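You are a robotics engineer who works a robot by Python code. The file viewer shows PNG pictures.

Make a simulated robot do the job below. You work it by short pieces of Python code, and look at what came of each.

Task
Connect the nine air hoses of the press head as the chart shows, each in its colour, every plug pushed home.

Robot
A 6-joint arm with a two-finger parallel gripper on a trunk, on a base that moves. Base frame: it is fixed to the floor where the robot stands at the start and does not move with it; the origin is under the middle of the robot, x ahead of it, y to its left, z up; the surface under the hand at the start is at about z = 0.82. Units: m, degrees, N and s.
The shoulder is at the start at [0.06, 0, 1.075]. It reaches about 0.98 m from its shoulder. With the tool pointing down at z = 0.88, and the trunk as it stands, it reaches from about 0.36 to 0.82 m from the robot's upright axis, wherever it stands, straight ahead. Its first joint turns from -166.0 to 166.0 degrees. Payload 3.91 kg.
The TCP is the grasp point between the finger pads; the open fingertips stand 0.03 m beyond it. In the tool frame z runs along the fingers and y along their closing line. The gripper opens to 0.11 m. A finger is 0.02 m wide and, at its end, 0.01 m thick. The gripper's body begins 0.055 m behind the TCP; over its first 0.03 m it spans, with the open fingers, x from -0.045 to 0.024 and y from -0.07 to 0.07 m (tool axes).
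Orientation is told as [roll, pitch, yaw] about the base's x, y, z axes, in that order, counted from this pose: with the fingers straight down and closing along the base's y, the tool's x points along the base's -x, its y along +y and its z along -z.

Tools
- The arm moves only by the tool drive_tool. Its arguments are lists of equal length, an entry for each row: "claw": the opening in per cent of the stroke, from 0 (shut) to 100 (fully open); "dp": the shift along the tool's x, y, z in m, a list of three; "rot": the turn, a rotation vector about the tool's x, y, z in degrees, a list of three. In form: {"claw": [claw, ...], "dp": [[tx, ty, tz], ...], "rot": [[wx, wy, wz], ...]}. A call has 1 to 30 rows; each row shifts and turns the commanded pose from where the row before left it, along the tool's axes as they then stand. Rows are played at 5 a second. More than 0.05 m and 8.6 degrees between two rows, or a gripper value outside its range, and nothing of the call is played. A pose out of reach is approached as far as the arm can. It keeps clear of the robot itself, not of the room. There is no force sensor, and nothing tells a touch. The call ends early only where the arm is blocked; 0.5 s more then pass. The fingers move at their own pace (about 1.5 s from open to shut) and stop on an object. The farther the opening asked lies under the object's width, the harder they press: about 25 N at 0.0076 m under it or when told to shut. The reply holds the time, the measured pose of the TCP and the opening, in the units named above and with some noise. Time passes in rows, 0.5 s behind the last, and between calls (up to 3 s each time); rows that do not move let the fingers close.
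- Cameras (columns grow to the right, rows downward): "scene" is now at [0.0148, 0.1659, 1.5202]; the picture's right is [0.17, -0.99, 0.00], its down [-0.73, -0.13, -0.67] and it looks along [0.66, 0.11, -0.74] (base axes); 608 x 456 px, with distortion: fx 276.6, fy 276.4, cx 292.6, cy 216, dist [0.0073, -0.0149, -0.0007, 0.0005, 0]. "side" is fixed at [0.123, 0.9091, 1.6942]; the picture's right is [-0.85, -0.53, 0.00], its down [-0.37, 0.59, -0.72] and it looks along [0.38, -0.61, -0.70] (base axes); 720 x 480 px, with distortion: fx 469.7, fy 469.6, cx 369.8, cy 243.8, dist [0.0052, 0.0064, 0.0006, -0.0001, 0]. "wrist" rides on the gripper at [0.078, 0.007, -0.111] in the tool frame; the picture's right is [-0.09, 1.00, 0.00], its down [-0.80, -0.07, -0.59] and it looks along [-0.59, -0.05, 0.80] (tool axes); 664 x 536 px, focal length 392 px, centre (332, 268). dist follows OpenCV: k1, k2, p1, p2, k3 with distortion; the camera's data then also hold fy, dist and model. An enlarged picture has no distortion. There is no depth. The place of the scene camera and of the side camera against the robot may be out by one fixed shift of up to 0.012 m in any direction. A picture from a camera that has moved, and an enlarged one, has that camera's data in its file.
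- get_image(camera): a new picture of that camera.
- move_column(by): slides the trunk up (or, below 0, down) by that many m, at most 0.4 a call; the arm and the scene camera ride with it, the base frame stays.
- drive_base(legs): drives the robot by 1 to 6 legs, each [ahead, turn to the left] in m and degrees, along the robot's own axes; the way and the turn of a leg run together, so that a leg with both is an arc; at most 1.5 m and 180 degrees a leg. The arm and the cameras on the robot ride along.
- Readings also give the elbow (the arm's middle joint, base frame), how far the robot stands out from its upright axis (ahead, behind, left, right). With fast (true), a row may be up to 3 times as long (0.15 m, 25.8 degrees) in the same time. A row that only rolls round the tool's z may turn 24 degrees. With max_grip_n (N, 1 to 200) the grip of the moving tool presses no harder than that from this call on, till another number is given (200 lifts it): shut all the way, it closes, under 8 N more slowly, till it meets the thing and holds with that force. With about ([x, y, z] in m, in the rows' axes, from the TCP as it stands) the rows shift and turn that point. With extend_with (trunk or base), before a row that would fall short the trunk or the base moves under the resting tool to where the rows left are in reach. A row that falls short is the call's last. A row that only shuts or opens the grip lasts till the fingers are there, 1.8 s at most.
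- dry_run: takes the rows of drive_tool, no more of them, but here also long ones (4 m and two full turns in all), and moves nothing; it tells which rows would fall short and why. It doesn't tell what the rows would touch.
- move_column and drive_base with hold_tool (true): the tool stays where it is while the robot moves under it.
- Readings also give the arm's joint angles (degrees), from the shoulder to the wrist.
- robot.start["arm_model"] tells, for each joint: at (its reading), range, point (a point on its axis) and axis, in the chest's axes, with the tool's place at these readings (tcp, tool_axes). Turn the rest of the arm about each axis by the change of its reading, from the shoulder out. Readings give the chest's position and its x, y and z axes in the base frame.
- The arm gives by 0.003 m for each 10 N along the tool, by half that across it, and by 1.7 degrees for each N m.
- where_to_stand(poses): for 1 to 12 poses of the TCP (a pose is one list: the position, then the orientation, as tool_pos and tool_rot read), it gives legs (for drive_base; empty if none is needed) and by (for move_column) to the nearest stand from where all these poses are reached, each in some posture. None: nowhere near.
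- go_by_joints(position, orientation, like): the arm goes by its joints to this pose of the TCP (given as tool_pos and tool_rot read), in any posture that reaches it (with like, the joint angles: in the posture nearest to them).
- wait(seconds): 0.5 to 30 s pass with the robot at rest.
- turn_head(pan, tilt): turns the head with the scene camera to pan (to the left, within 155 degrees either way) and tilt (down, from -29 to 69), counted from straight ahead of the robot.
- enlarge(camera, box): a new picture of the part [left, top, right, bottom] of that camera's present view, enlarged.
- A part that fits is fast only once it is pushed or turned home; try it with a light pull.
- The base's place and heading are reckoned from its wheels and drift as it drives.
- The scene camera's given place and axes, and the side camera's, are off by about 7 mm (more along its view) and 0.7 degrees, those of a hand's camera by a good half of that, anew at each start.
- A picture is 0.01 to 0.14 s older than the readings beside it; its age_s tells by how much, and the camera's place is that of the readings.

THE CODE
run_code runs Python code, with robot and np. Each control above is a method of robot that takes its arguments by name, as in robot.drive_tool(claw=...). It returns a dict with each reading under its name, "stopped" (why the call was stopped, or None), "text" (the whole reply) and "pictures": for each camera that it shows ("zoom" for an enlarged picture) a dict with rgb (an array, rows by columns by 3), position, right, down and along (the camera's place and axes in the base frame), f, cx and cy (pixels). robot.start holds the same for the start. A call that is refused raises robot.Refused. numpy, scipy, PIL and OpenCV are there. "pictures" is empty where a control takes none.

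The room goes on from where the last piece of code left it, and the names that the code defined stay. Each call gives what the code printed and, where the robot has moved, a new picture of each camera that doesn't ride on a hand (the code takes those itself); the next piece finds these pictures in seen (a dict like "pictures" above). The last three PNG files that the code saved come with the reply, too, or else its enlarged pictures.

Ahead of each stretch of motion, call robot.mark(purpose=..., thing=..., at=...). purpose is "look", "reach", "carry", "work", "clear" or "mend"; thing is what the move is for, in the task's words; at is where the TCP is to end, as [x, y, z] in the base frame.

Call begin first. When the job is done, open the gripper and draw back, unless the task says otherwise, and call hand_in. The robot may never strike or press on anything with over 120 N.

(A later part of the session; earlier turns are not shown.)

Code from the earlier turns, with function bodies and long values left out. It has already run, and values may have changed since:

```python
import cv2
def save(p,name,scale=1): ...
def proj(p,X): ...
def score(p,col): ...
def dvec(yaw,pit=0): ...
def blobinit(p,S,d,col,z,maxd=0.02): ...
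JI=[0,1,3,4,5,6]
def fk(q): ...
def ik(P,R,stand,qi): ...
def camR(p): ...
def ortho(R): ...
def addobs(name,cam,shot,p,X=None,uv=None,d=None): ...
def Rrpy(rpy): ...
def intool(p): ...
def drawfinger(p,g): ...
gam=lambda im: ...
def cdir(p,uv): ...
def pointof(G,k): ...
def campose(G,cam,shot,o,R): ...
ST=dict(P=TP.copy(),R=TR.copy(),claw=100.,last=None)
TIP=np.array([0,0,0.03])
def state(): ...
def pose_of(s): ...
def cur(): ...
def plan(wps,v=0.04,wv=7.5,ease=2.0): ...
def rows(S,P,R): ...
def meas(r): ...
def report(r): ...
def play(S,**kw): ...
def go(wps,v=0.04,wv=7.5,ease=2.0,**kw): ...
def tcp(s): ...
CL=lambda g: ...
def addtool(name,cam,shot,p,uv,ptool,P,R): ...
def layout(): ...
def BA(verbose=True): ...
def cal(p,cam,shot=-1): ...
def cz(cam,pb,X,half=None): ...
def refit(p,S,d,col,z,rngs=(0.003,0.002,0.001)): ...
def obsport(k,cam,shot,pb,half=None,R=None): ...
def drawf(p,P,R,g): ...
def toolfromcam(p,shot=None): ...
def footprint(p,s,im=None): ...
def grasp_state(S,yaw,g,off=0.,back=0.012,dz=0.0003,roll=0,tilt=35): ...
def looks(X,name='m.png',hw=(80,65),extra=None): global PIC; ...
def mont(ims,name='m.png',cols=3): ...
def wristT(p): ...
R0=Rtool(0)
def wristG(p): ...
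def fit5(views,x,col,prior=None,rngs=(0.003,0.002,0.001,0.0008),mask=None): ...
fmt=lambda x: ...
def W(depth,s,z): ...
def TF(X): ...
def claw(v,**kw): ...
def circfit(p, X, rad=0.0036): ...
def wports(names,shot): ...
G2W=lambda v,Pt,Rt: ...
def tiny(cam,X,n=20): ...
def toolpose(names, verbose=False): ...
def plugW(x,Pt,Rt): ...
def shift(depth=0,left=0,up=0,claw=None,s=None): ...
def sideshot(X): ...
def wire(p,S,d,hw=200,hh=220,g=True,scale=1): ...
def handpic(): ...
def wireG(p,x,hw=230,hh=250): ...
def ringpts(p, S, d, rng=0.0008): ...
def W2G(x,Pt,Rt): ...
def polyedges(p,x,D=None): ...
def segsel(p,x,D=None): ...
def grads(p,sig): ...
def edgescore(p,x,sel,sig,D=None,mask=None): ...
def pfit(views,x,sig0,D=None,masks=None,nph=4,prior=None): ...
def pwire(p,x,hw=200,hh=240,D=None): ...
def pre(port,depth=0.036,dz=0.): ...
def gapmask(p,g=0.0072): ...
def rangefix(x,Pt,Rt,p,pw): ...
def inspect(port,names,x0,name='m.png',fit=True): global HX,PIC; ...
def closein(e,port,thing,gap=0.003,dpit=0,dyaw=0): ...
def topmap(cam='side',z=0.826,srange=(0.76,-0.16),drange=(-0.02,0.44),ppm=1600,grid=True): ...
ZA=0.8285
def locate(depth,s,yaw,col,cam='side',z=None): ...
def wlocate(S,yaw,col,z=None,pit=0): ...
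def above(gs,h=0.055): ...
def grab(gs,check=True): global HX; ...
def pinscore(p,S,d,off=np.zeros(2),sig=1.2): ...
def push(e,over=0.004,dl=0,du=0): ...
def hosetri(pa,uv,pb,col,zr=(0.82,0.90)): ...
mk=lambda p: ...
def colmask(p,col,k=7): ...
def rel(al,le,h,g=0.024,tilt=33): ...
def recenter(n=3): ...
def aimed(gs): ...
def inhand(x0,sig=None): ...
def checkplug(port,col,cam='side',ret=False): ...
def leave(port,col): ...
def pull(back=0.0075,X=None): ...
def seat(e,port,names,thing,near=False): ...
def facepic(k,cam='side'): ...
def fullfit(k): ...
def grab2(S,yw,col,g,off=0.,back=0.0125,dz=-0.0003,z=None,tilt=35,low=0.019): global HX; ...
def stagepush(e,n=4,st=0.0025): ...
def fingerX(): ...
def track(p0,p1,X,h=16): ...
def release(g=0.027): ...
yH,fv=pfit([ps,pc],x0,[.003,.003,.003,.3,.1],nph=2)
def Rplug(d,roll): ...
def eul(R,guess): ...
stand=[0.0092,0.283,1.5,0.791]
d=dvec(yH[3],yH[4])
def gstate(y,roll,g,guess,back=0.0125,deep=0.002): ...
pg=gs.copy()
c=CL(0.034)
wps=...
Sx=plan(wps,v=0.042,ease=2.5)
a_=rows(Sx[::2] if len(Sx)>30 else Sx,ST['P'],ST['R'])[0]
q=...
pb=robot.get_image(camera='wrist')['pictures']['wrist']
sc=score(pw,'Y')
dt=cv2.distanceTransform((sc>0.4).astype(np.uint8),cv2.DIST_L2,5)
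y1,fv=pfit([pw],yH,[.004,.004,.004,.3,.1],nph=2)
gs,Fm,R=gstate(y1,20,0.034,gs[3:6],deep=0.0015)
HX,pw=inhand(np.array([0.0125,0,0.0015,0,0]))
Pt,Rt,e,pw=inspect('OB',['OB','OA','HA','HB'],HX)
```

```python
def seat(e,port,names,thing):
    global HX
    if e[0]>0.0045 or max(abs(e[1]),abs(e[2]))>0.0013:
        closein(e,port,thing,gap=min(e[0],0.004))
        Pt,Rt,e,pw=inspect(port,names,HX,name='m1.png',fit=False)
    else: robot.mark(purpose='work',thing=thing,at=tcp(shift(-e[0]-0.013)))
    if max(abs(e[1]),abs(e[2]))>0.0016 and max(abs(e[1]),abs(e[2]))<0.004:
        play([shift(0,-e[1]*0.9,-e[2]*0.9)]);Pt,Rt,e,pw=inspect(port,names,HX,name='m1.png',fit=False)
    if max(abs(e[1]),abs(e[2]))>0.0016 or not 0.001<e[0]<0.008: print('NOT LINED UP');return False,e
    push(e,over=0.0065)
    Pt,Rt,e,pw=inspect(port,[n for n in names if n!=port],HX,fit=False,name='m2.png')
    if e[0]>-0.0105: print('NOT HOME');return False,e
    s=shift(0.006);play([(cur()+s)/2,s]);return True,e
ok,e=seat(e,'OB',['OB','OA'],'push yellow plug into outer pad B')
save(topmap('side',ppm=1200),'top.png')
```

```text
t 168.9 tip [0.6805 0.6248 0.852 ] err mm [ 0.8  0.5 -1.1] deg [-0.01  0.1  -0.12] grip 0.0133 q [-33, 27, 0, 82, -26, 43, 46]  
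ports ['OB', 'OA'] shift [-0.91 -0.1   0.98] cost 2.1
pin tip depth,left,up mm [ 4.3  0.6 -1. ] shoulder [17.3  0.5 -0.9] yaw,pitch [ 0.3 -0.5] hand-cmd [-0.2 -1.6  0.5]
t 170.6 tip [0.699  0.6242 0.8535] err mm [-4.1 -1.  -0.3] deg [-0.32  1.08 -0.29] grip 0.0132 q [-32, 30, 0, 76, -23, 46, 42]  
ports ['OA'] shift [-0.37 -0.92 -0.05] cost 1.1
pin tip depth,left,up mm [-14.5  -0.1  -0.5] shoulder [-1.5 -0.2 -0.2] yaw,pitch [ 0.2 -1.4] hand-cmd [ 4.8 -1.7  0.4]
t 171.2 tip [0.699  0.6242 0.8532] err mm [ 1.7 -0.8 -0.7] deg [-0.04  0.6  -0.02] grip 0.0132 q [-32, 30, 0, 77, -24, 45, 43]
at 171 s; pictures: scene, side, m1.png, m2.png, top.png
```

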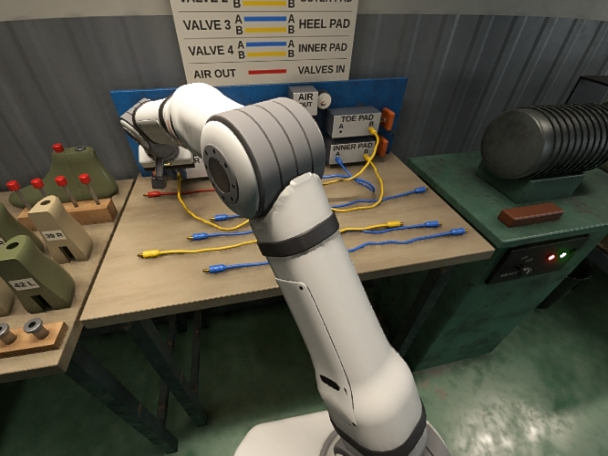

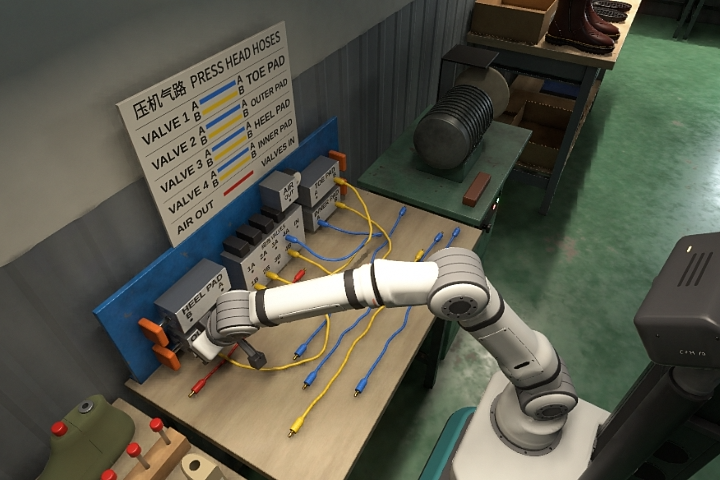

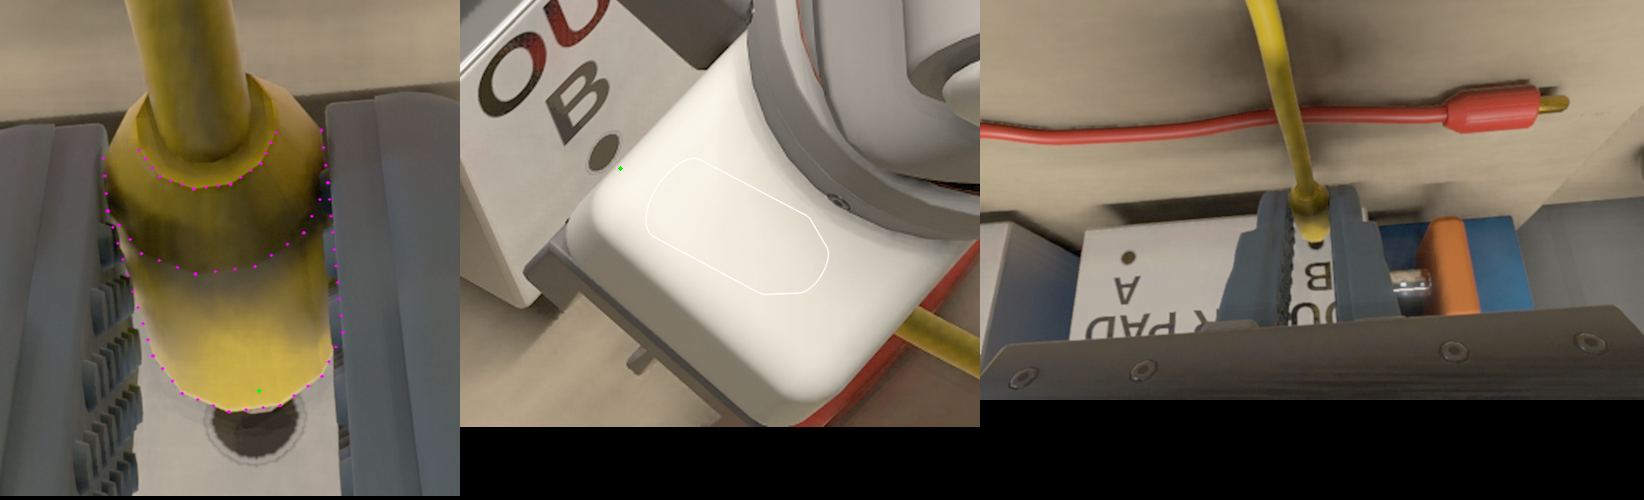

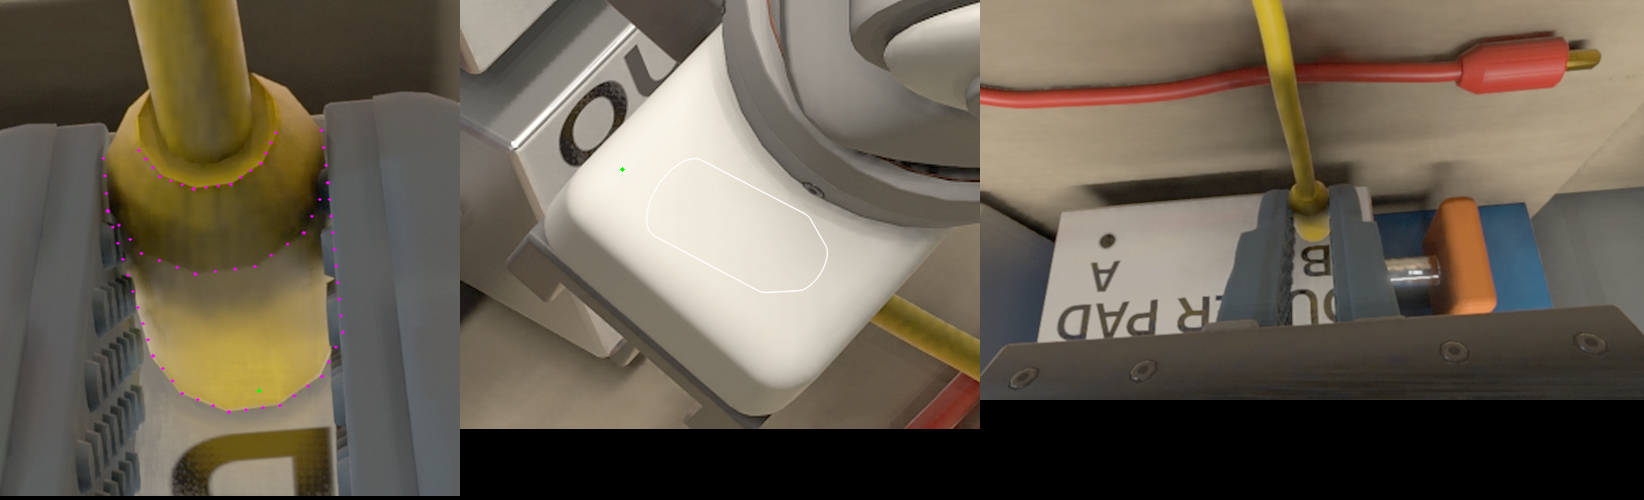

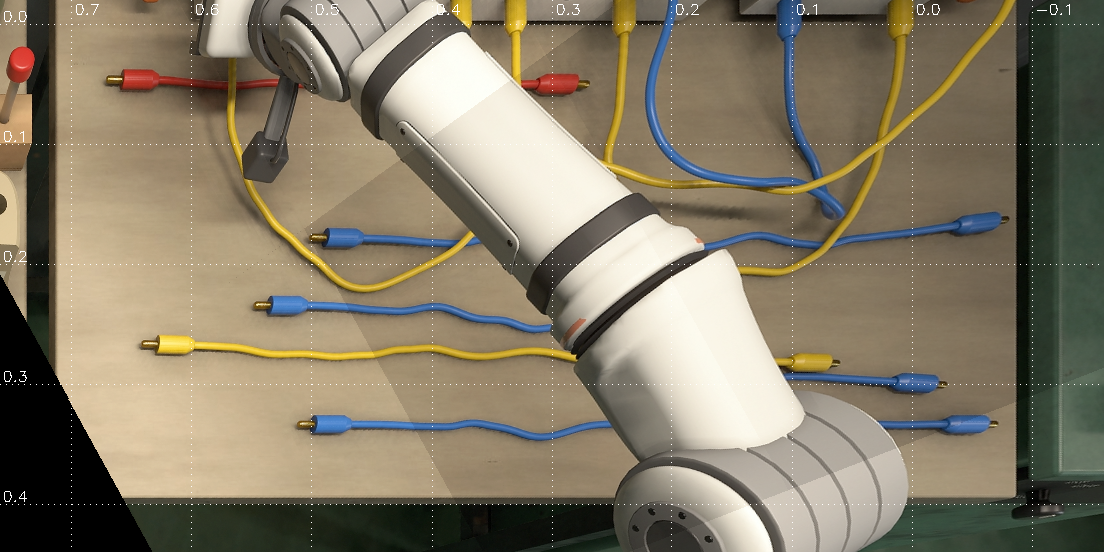

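```python
S,yw,p,f=locate(0.335,0.49,93,'B');gs=grasp_state(S,yw,0.028);c=CL(0.028)
leave('outer pad B','yellow')
robot.mark(purpose='reach',thing='second blue hose, first plug',at=tcp(gs))
r=go([shift(0.012,0,0.025),shift(0.05,-0.005,0.07),[*W(0.21,0.53,0.935),50,35,0,c],[*W(0.315,0.495,0.90),86,35,0,c],above(gs,0.04)],v=0.042,ease=2.5)
S,yw,p,ov2=wlocate(S,yw,'B');gs=grasp_state(S,yw,0.028,back=0.0125,dz=-0.0003)
mont([footprint(p,gs),ov2,checkplug('OB','Y')],cols=3)
```

```text
located [0.3338 0.5002 0.8285] 94.0
t 172.2 tip [0.6983 0.6245 0.8545] err mm [ 0.7 -0.4  0.3] deg [-0.16 -0.11 -0.04] grip 0.0273 q [-32, 30, 0, 77, -24, 44, 44]  
t 176.1 tip [0.384  0.5134 0.8685] err mm [ 0.8  0.  -0.3] deg [-0.18 -0.26 -0.14] grip 0.0273 q [-15, -7, 0, 123, 39, 62, -96]  
wrist: moved by [-0.2 -2.5 -0.4] yaw 93.6 -2.03 | free fit z 0.8259 pitch 0.3 -2.18
hand-cmd [ 1.3 -0.7 -0.2]
OB gap at shoulder -0.4 mm (score 2.64)
at 176 s; pictures: scene, side, m.png
```

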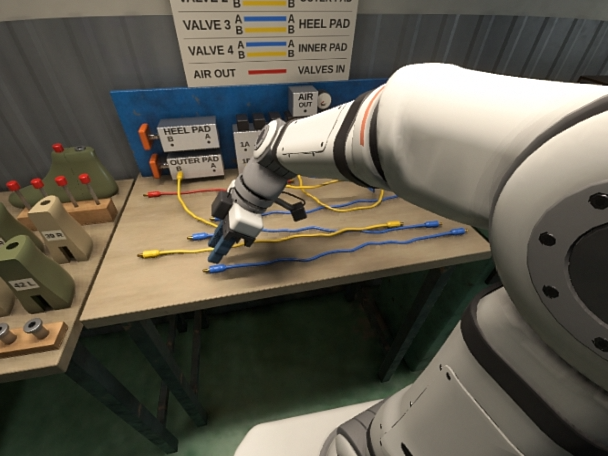

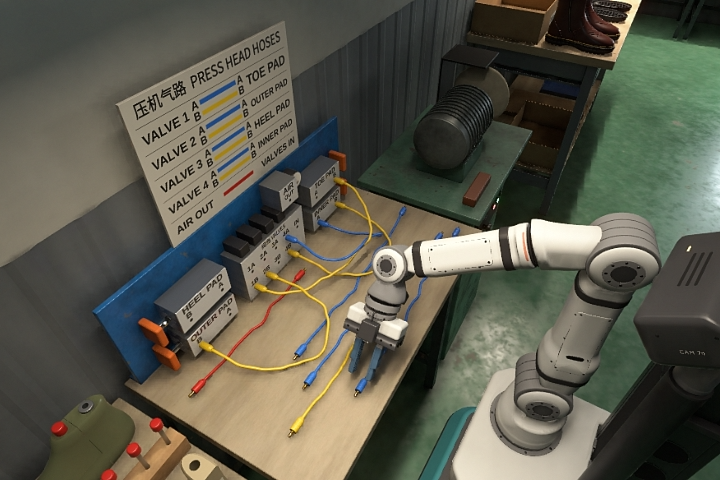

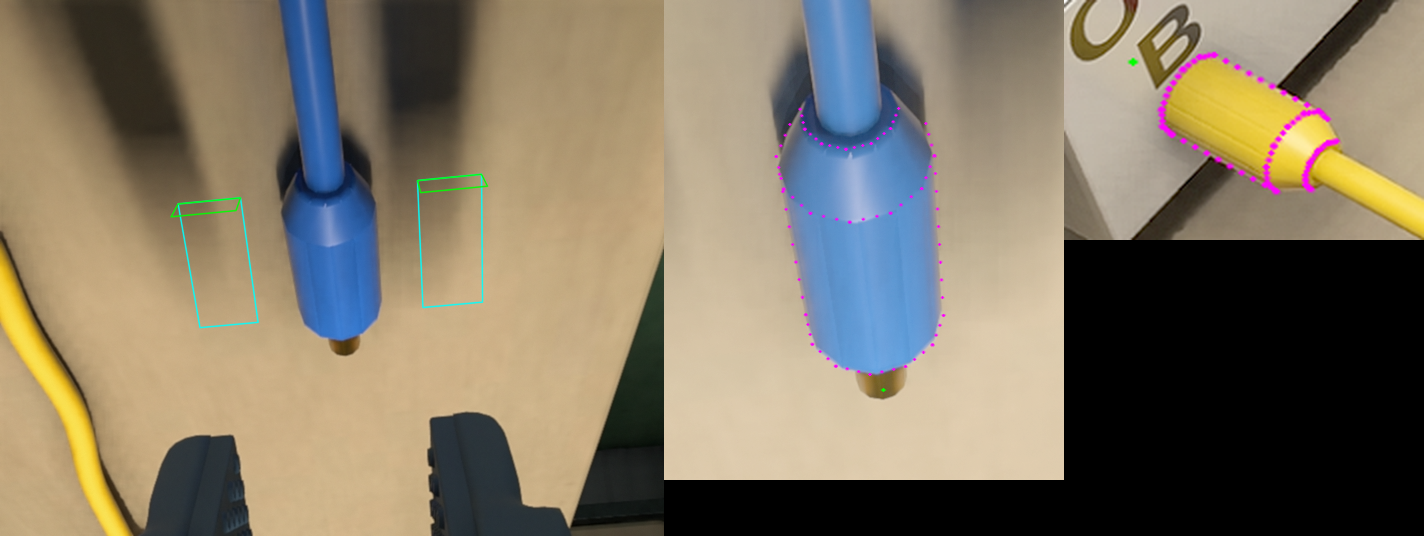

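```python
gs=aimed(grasp_state(S,yw,0.028,back=0.0115,dz=-0.0008));im=grab(gs);im.save('m0.png')
if not(-0.003<HX[2]<0.004 and 0.0125<ST['last']['grip_width']<0.0155 and abs(HX[4])<0.12): raise RuntimeError('check the grip')
robot.mark(purpose='carry',thing='blue hose plug to outer pad A',at=tcp(pre('OA')))
t=TF(state())
r=go([[*W(t[0],t[1]+0.008,0.87),yw,35,0,0],[*W(0.335,0.56,0.98),88,35,0,0],[*W(0.30,0.60,1.05),70,35,0,0]],v=0.036)
mont([topmap('side',srange=(0.7,-0.1),drange=(0.1,0.42),ppm=1100),topmap('scene',srange=(0.7,-0.1),drange=(0.1,0.42),ppm=1100)],'top.png')
```

```text
aim offset [ 1.3 -0.7 -0.2]
t 177.4 tip [0.383  0.5118 0.8286] err mm [ 1.4 -0.1  1.4] deg [-0.39 -0.19 -0.29] grip 0.0273 q [-15, -5, 0, 128, 42, 56, -101]  
t 178.2 tip [0.383  0.5113 0.8283] err mm [ 1.4 -0.6  1.1] deg [-0.39 -0.19 -0.29] grip 0.0137 q [-15, -5, 0, 128, 42, 56, -101]  
in hand [13.5  0.2 -0.4  0.5  0.1] -1.03
t 180.7 tip [0.4095 0.6292 1.051 ] err mm [-0.1  2.   1. ] deg [0.06 0.15 0.01] grip 0.0137 q [-35, -6, 0, 94, 21, 64, -38]
at 181 s; pictures: scene, side, m0.png, top.png
```

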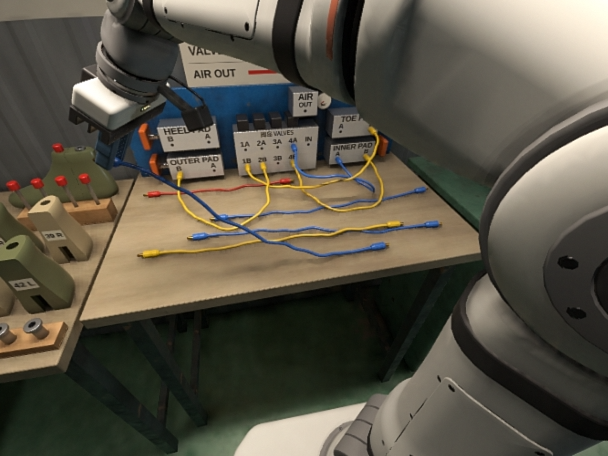

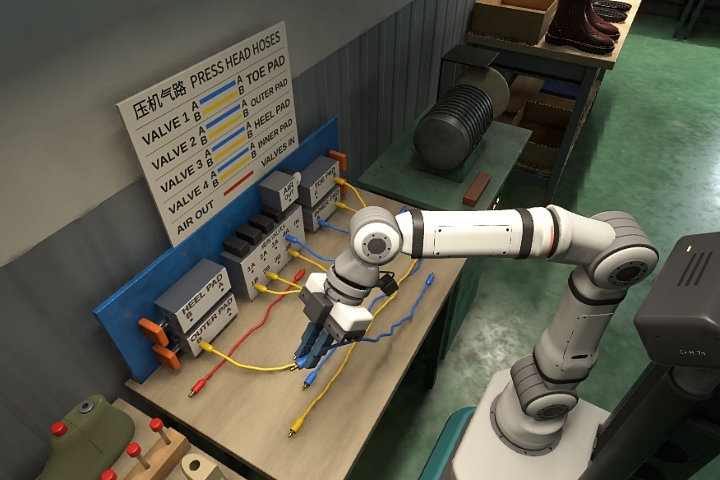

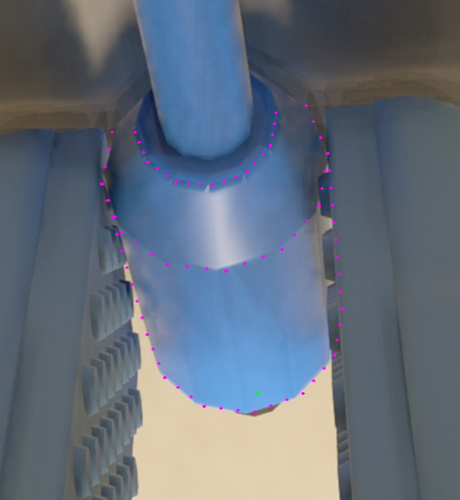

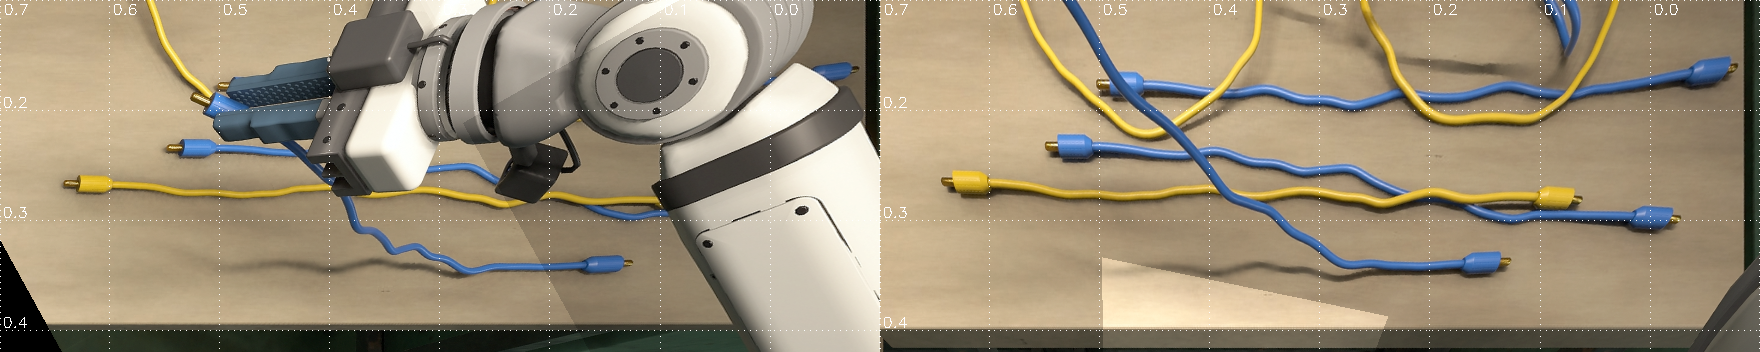

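```python
r=go([[*W(0.195,0.56,0.995),38,35,0,0],[*W(0.11,0.50,0.905),9,35,0,0],pre('OA',0.072,0.004),pre('OA',0.054,0.0),pre('OA',0.037,0.0)],v=0.034,ease=2.5)
Pt,Rt,e,pw=inspect('OA',['OA','HA'],HX)
save(topmap('scene',srange=(0.7,-0.1),drange=(0.1,0.42),ppm=1100),'top.png')
```

```text
t 183.9 tip [0.6811 0.5307 0.8556] err mm [ 1.9 -1.9  1.1] deg [ 0.    0.   -0.12] grip 0.0137 q [-25, 20, 0, 92, -22, 37, 37]  
in hand [13.7  0.2 -0.6  0.4  0.2] -1.03
ports ['OA'] shift [ 0.25 -0.14  1.67] cost 2.2
side view: score 0.12 range -0.5 mm, across +0.25 mm [13.2  0.2 -0.4  0.4  0.2]
side view not used
pin tip depth,left,up mm [ 8.9 -1.6  0.7] shoulder [21.9 -1.6  0.7] yaw,pitch [0.1 0.3] hand-cmd [-1.4 -1.8  1.3]
at 184 s; pictures: scene, side, m.png, top.png
```

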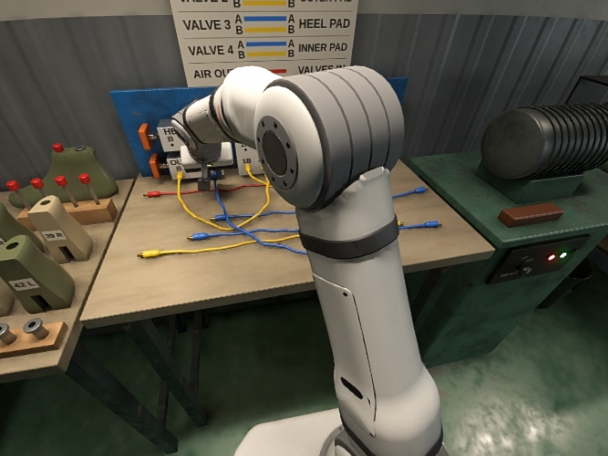

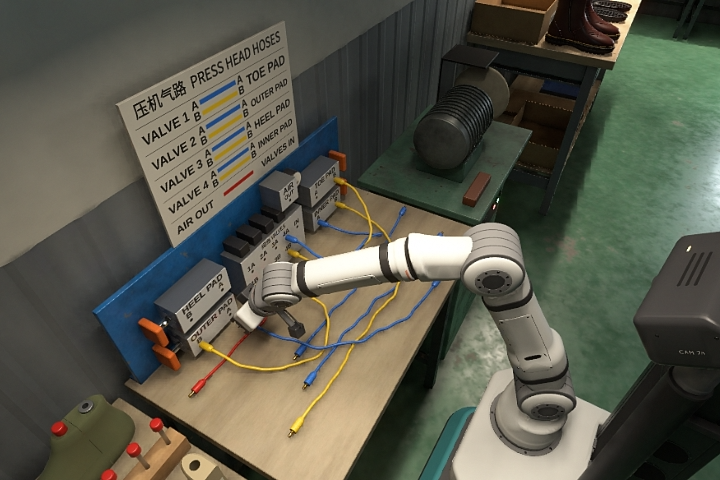

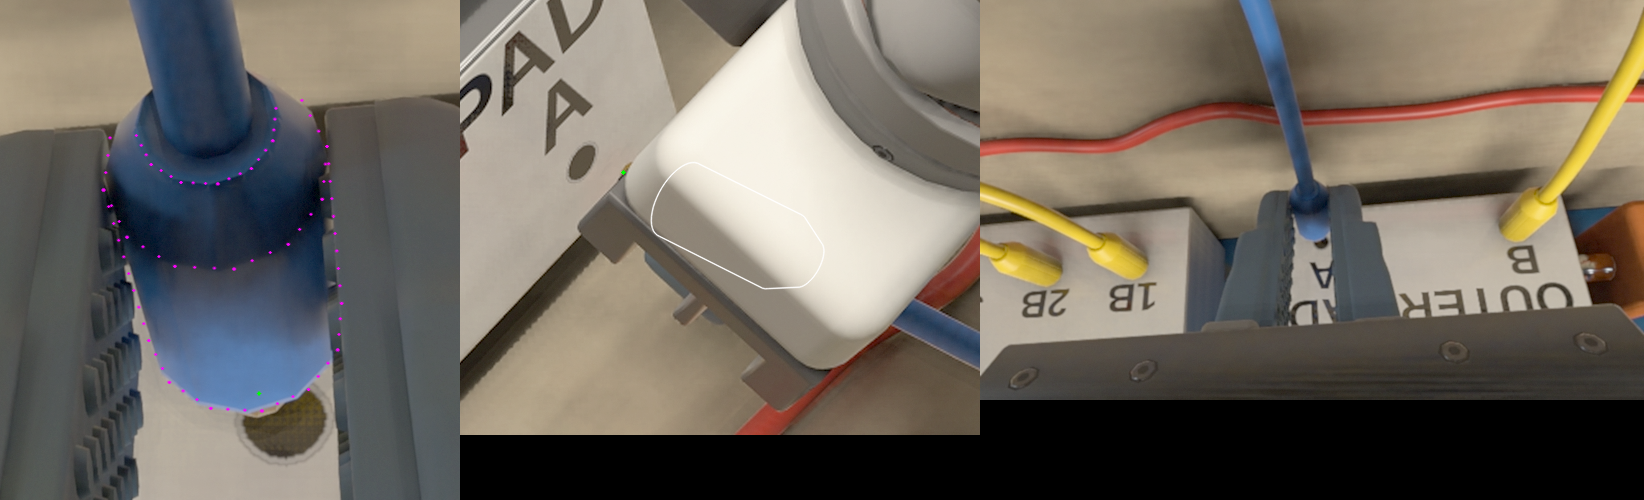

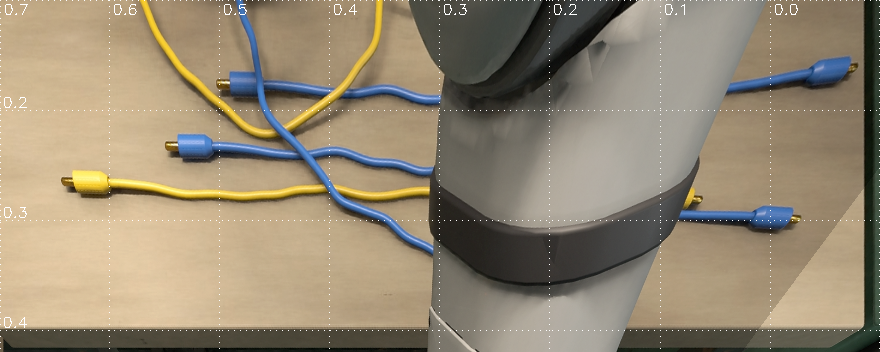

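```python
ok,e=seat(e,'OA',['OA'],'push blue plug into outer pad A')
save(topmap('side',srange=(0.7,-0.1),drange=(0.1,0.44),ppm=1300),'top.png')
```

```text
t 184.7 tip [0.6857 0.5334 0.8544] err mm [ 1.7 -1.2  0.6] deg [ 0.   -0.   -0.12] grip 0.0137 q [-25, 21, 0, 91, -22, 37, 37]  
ports ['OA'] shift [ 0.12 -0.46  0.3 ] cost 0.5
pin tip depth,left,up mm [ 3.9 -0.1 -0.4] shoulder [16.9 -0.1 -0.5] yaw,pitch [0.1 0.3] hand-cmd [-1.5 -1.8  0.8]
t 186.3 tip [0.7039 0.5343 0.8542] err mm [-3.1 -1.6  0.2] deg [-0.21  0.79 -0.34] grip 0.0136 q [-24, 24, 0, 86, -20, 40, 34]  
ports [] shift [0. 0. 0.] cost 0.0
pin tip depth,left,up mm [-15.3   0.4  -1.6] shoulder [-2.3  0.4 -1.4] yaw,pitch [ 0.  -0.7] hand-cmd [ 2.7 -1.4 -0.3]
t 187.0 tip [0.7042 0.5339 0.8541] err mm [ 2.9 -1.7 -0.1] deg [-0.01  0.1  -0.22] grip 0.0136 q [-24, 24, 0, 87, -20, 38, 35]
at 187 s; pictures: scene, side, m1.png, m2.png, top.png
```

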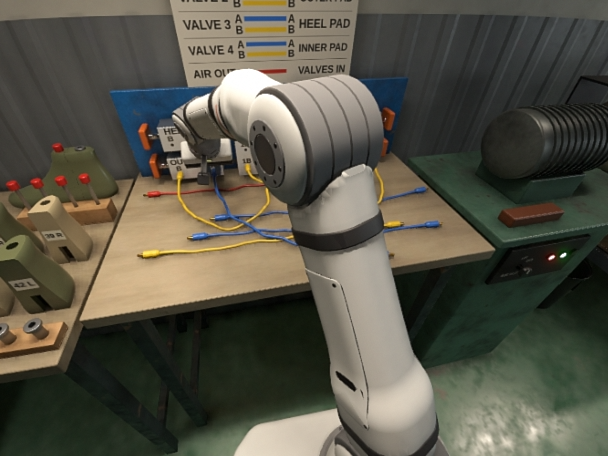

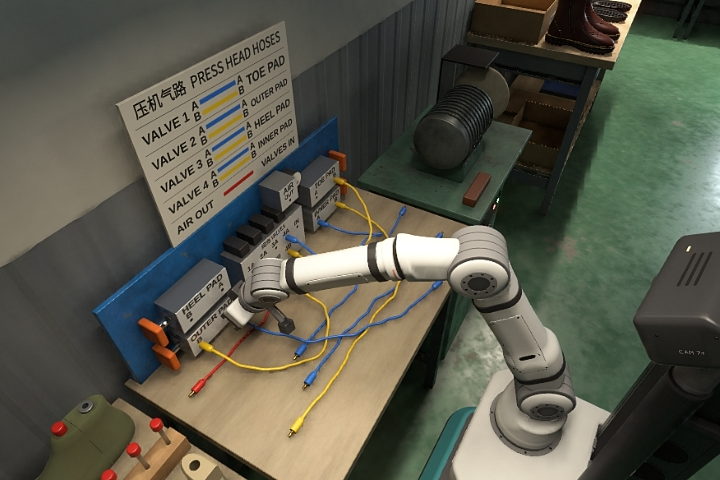

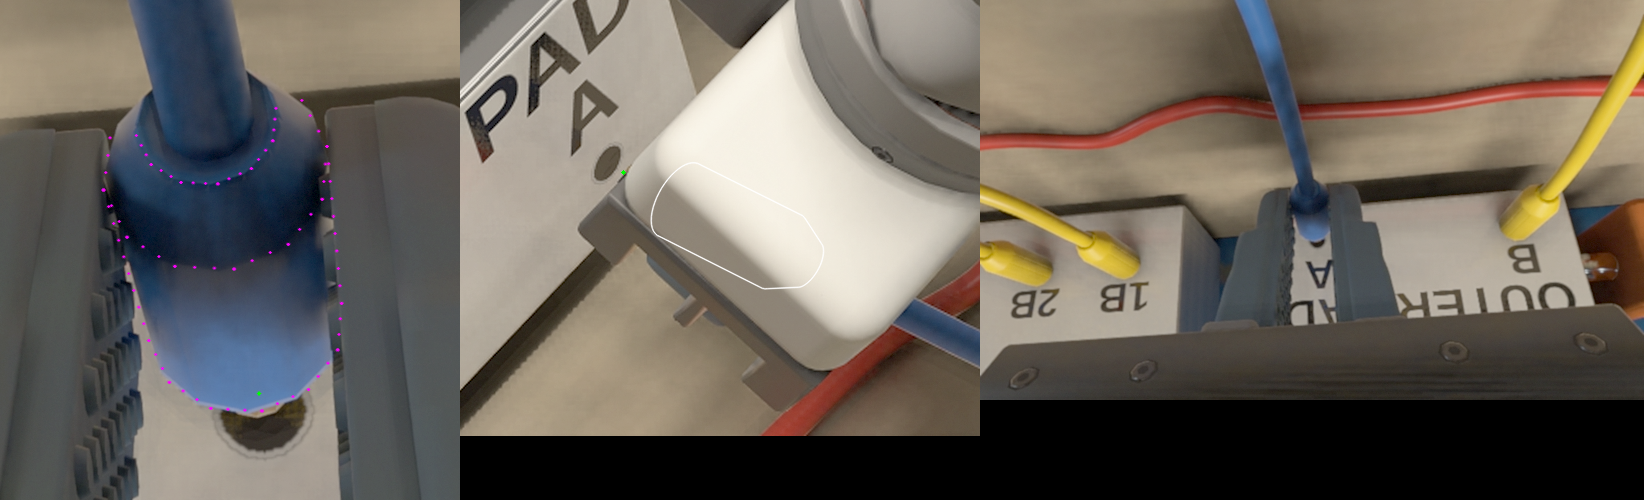

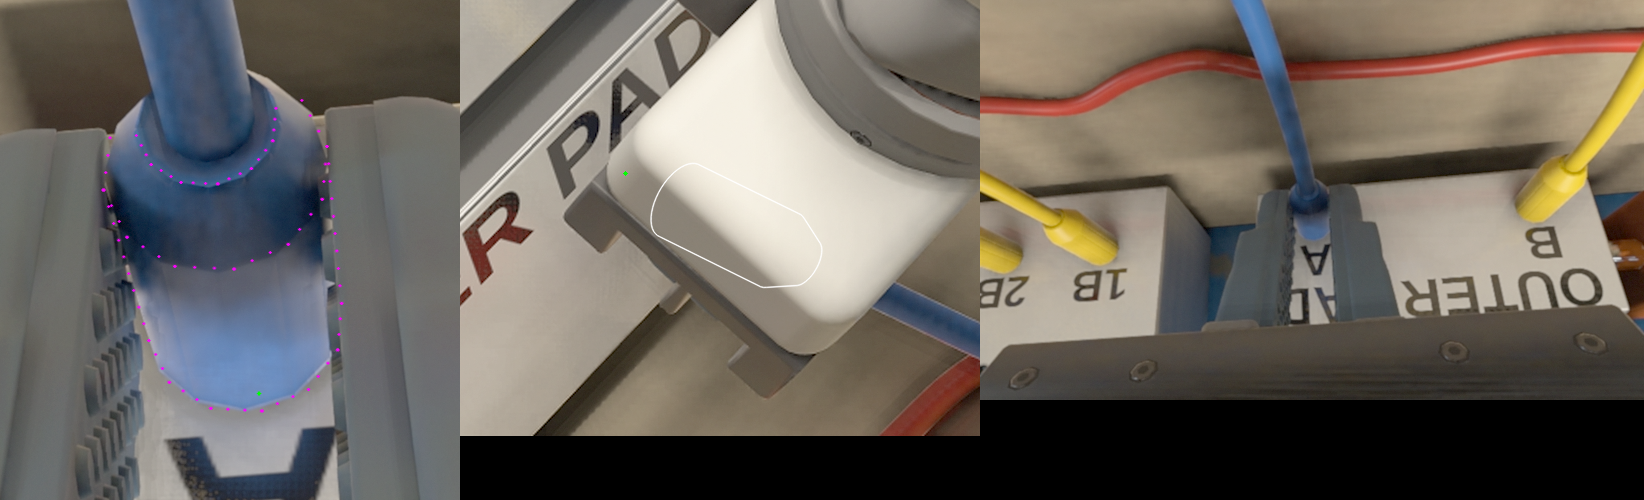

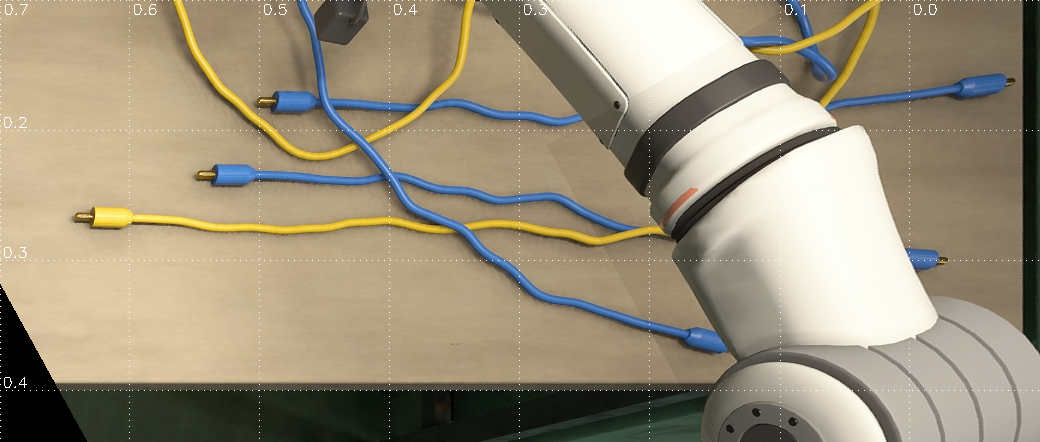

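```python
S,yw,p,f=locate(0.362,0.153,-103,'B');gs=grasp_state(S,yw,0.030);c=CL(0.030)
leave('outer pad A','blue')
robot.mark(purpose='reach',thing='second blue hose, second plug',at=tcp(gs))
r=go([shift(0.012,0,0.025),shift(0.05,-0.005,0.075),[*W(0.20,0.37,0.95),-40,35,0,c],[*W(0.34,0.185,0.905),-95,35,0,c],above(gs,0.04)],v=0.042,ease=2.5)
t=TF(S);S,yw,p,f=locate(t[0]-0.003,t[1]+0.012,yw,'B','scene') if False else (S,yw,p,f)
pb=robot.get_image(camera='wrist')['pictures']['wrist'];p=cz('wrist',pb,S-0.012*dvec(np.radians(yw)),(130,105));S1=blobinit(p,S,dvec(np.radians(yw)),'B',ZA,0.04);print((S1-S)*1000)
S,yw,p,ov2=wlocate(S1,yw,'B');gs=grasp_state(S,yw,0.030,back=0.0115,dz=-0.0008)
mont([footprint(p,gs),ov2,checkplug('OA','B')],cols=3)
```

```text
located [0.3647 0.1451 0.8285] -99.2
t 188.2 tip [0.7027 0.5345 0.855 ] err mm [ 1.3 -1.2  0.8] deg [ 0.08  0.01 -0.17] grip 0.0275 q [-24, 23, 0, 87, -20, 38, 35]  
t 192.7 tip [0.3729 0.1808 0.8687] err mm [-2.7 -0.1 -0.1] deg [-0.    0.   -0.36] grip 0.0302 q [-4, -8, 0, 125, -35, 76, 117]  
[1.5354 5.5385 0.    ]
wrist: moved by [-0.8 -2.5 -0.9] yaw -101.0 -1.95 | free fit z 0.8253 pitch 0.4 -2.03
hand-cmd [-1.   2.4 -1.3]
OA gap at shoulder -0.2 mm (score 2.60)
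at 193 s; pictures: scene, side, m.png
```

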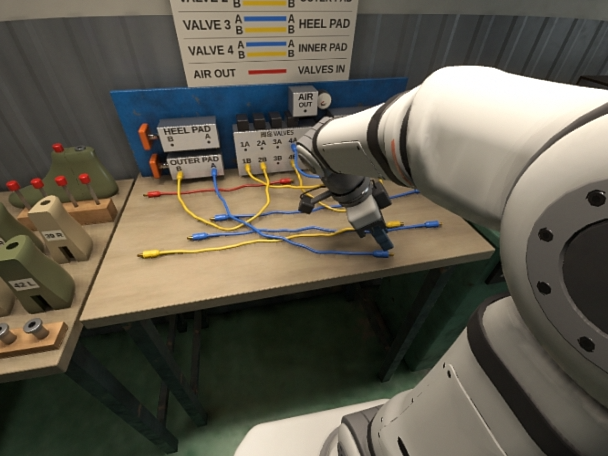

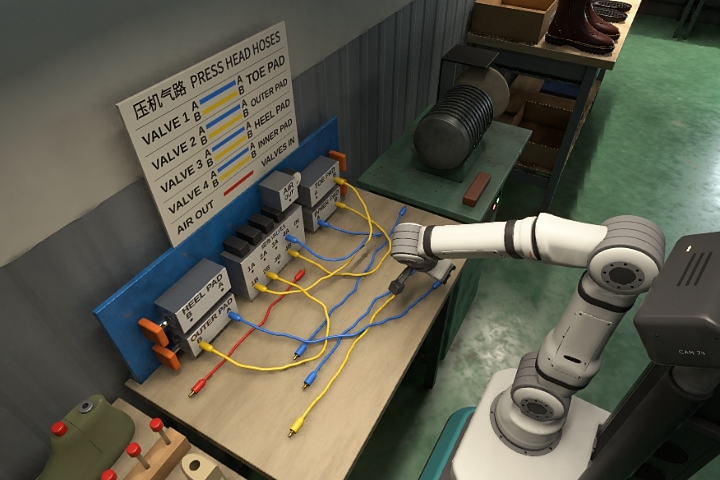

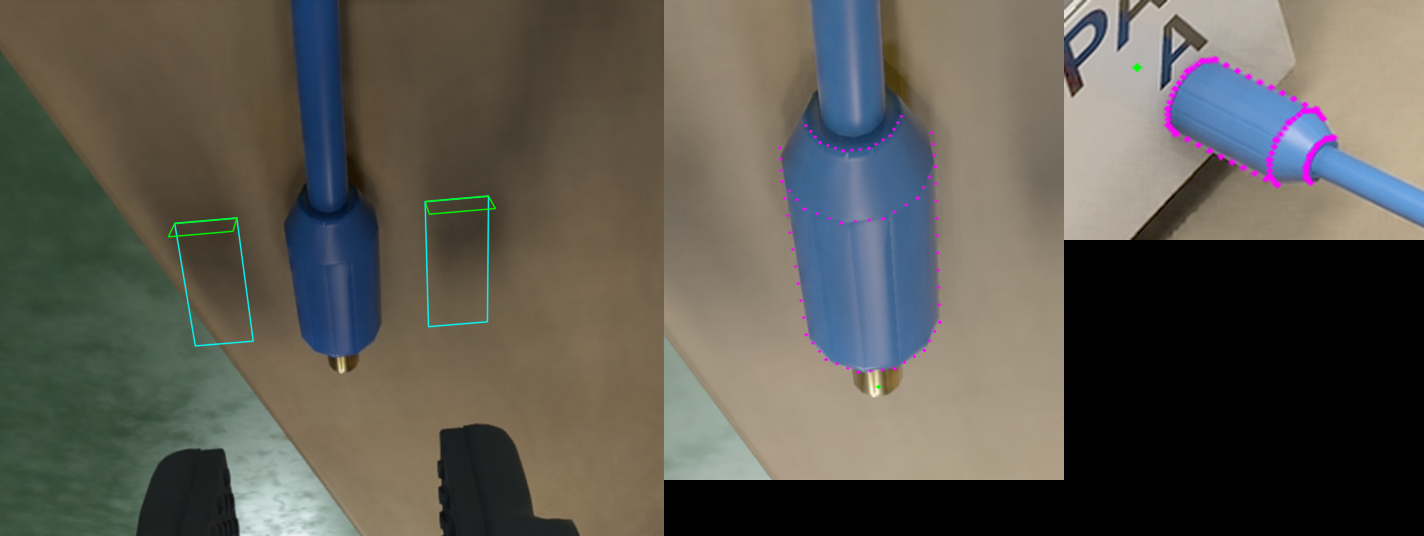

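```python
def grabok(S,yw,g,back=0.0115,dz=-0.0008,off=0):
    gs=aimed(grasp_state(S,yw,g,back=back,dz=dz,off=off));im=grab(gs);im.save('m0.png')
    if not(-0.003<HX[2]<0.004 and 0.0125<ST['last']['grip_width']<0.0155 and abs(HX[4])<0.12): raise RuntimeError('check the grip')
grabok(S,yw,0.030)
robot.mark(purpose='carry',thing='blue hose plug to valve 2A',at=tcp(pre('2A')))
t=TF(state())
r=go([[*W(t[0]-0.003,t[1]+0.005,0.87),yw,35,0,0],[*W(0.32,0.19,0.955),-78,35,0,0],[*W(0.22,0.265,0.99),-38,35,0,0],[*W(0.12,0.34,0.945),-3,35,0,0],pre('2A',0.072,0.004),pre('2A',0.054,0.0),pre('2A',0.037,0.0)],v=0.034,ease=2.5)
Pt,Rt,e,pw=inspect('2A',['2A','1A','3A','IN','3B','HA'],HX)
```

```text
aim offset [-1.   2.4 -1.3]
t 193.9 tip [0.3773 0.1812 0.8292] err mm [-0.3  0.2  2.3] deg [-0.11 -0.06 -0.37] grip 0.0302 q [-3, -4, 0, 128, -36, 72, 122]  
t 194.6 tip [0.3772 0.1811 0.8291] err mm [-0.4  0.1  2.2] deg [-0.11 -0.06 -0.37] grip 0.0136 q [-3, -4, 0, 128, -36, 72, 122]  
in hand [12.6  0.2 -1.7  0.3 -1.1] -1.03
t 199.3 tip [0.6889 0.3971 0.9104] err mm [ 1.2 -0.2  2. ] deg [-0.01  0.1  -0.22] grip 0.0136 q [-11, 14, 0, 93, -8, 39, 13]  
in hand [13.2  0.1 -1.9  0.3 -0.1] -1.26
ports ['2A', '1A', '3A', 'IN', '3B', 'HA'] shift [-1.96 -0.46  0.44] cost 5.2
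side view: score 0.62 range -0.5 mm, across +0.25 mm [12.8  0.2 -1.7  0.3 -0.1]
pin tip depth,left,up mm [10.7 -0.4  1.1] shoulder [23.7 -0.4  1.1] yaw,pitch [ 0. -0.] hand-cmd [-0.6 -0.5  2.7]
at 199 s; pictures: scene, side, m0.png, m.png
```

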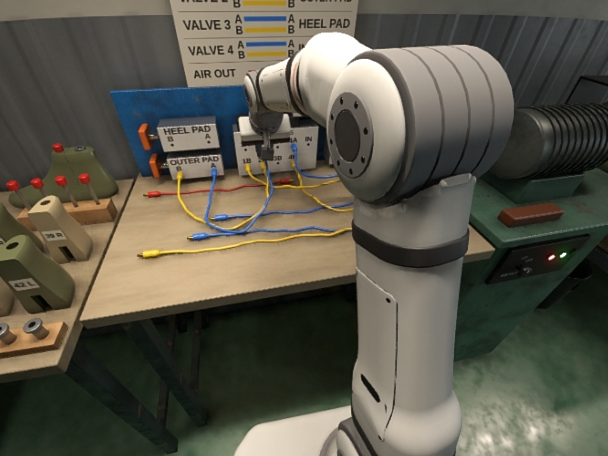

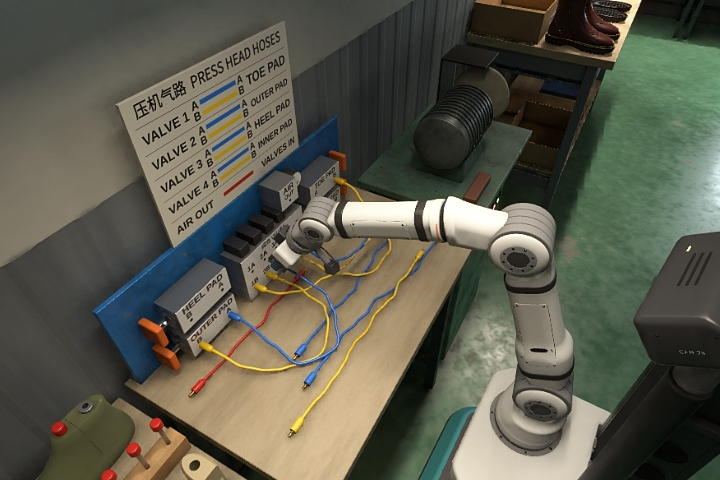

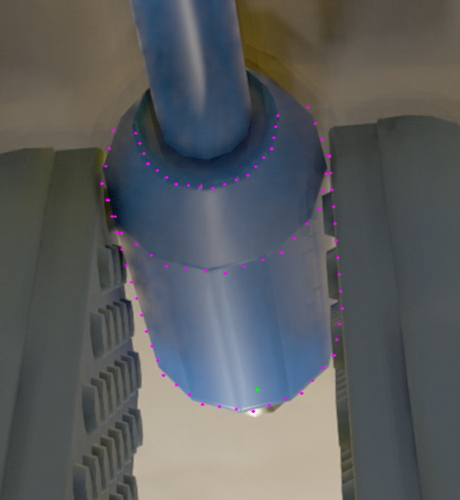

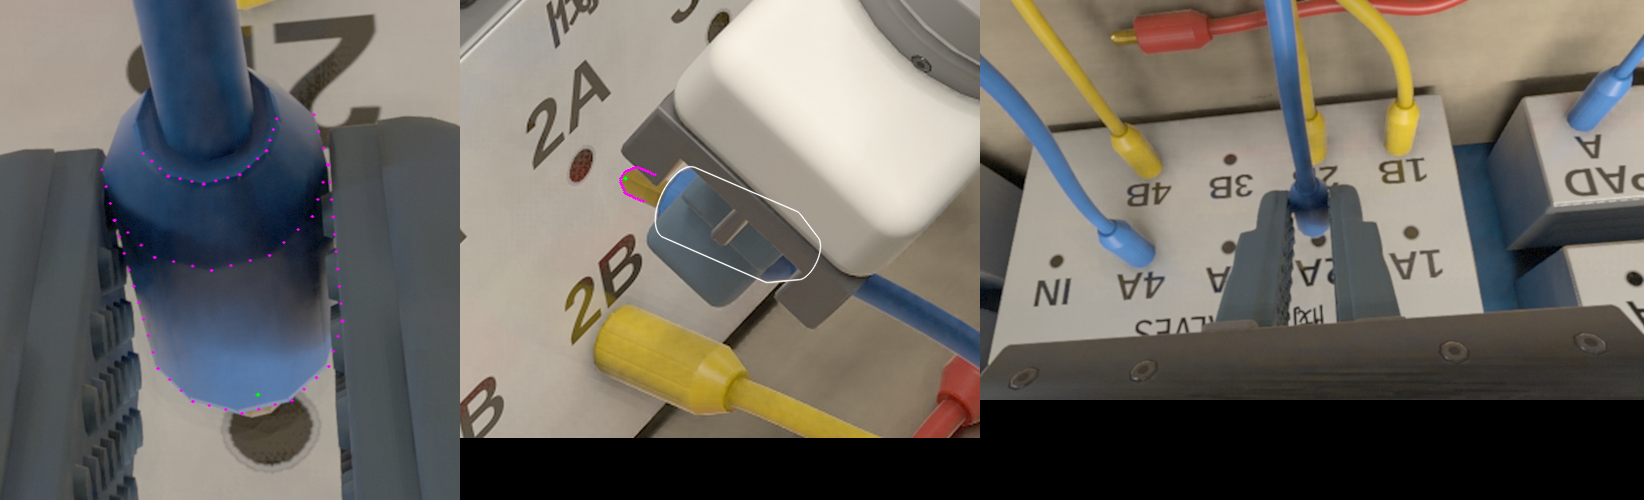

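```python
ok,e=seat(e,'2A',['2A','1A','3A','IN','3B','HA'],'push blue plug into valve 2A')
facepic('2A').save('f.png')
```

```text
t 200.1 tip [0.696  0.3981 0.9093] err mm [ 1.7 -0.   2. ] deg [-0.09  0.09 -0.28] grip 0.0136 q [-10, 14, 0, 92, -8, 39, 13]  
ports ['2A', '1A', '3A', 'IN', '3B'] shift [-1.15 -1.18 -0.52] cost 3.7
pin tip depth,left,up mm [ 3.4 -0.5 -0.6] shoulder [16.4 -0.5 -0.6] yaw,pitch [-0.  -0.1] hand-cmd [-1.2 -1.   2.2]
t 201.8 tip [0.7124 0.3984 0.9084] err mm [-4.4 -1.7  0.7] deg [-0.22  0.89 -0.14] grip 0.0136 q [-10, 18, 0, 87, -7, 42, 12]  
ports ['1A', '3A', 'IN', '3B'] shift [-1.46 -1.01  1.74] cost 5.1
pin tip depth,left,up mm [-13.5   0.2  -0.3] shoulder [-0.5  0.2 -0.1] yaw,pitch [-0.  -0.9] hand-cmd [ 4.8 -0.8  2.2]
t 202.5 tip [0.7132 0.3988 0.909 ] err mm [ 1.9 -0.9  1. ] deg [ 0.01 -0.2  -0.22] grip 0.0136 q [-10, 17, 0, 88, -8, 40, 13]
at 202 s; pictures: scene, side, m1.png, m2.png, f.png
```

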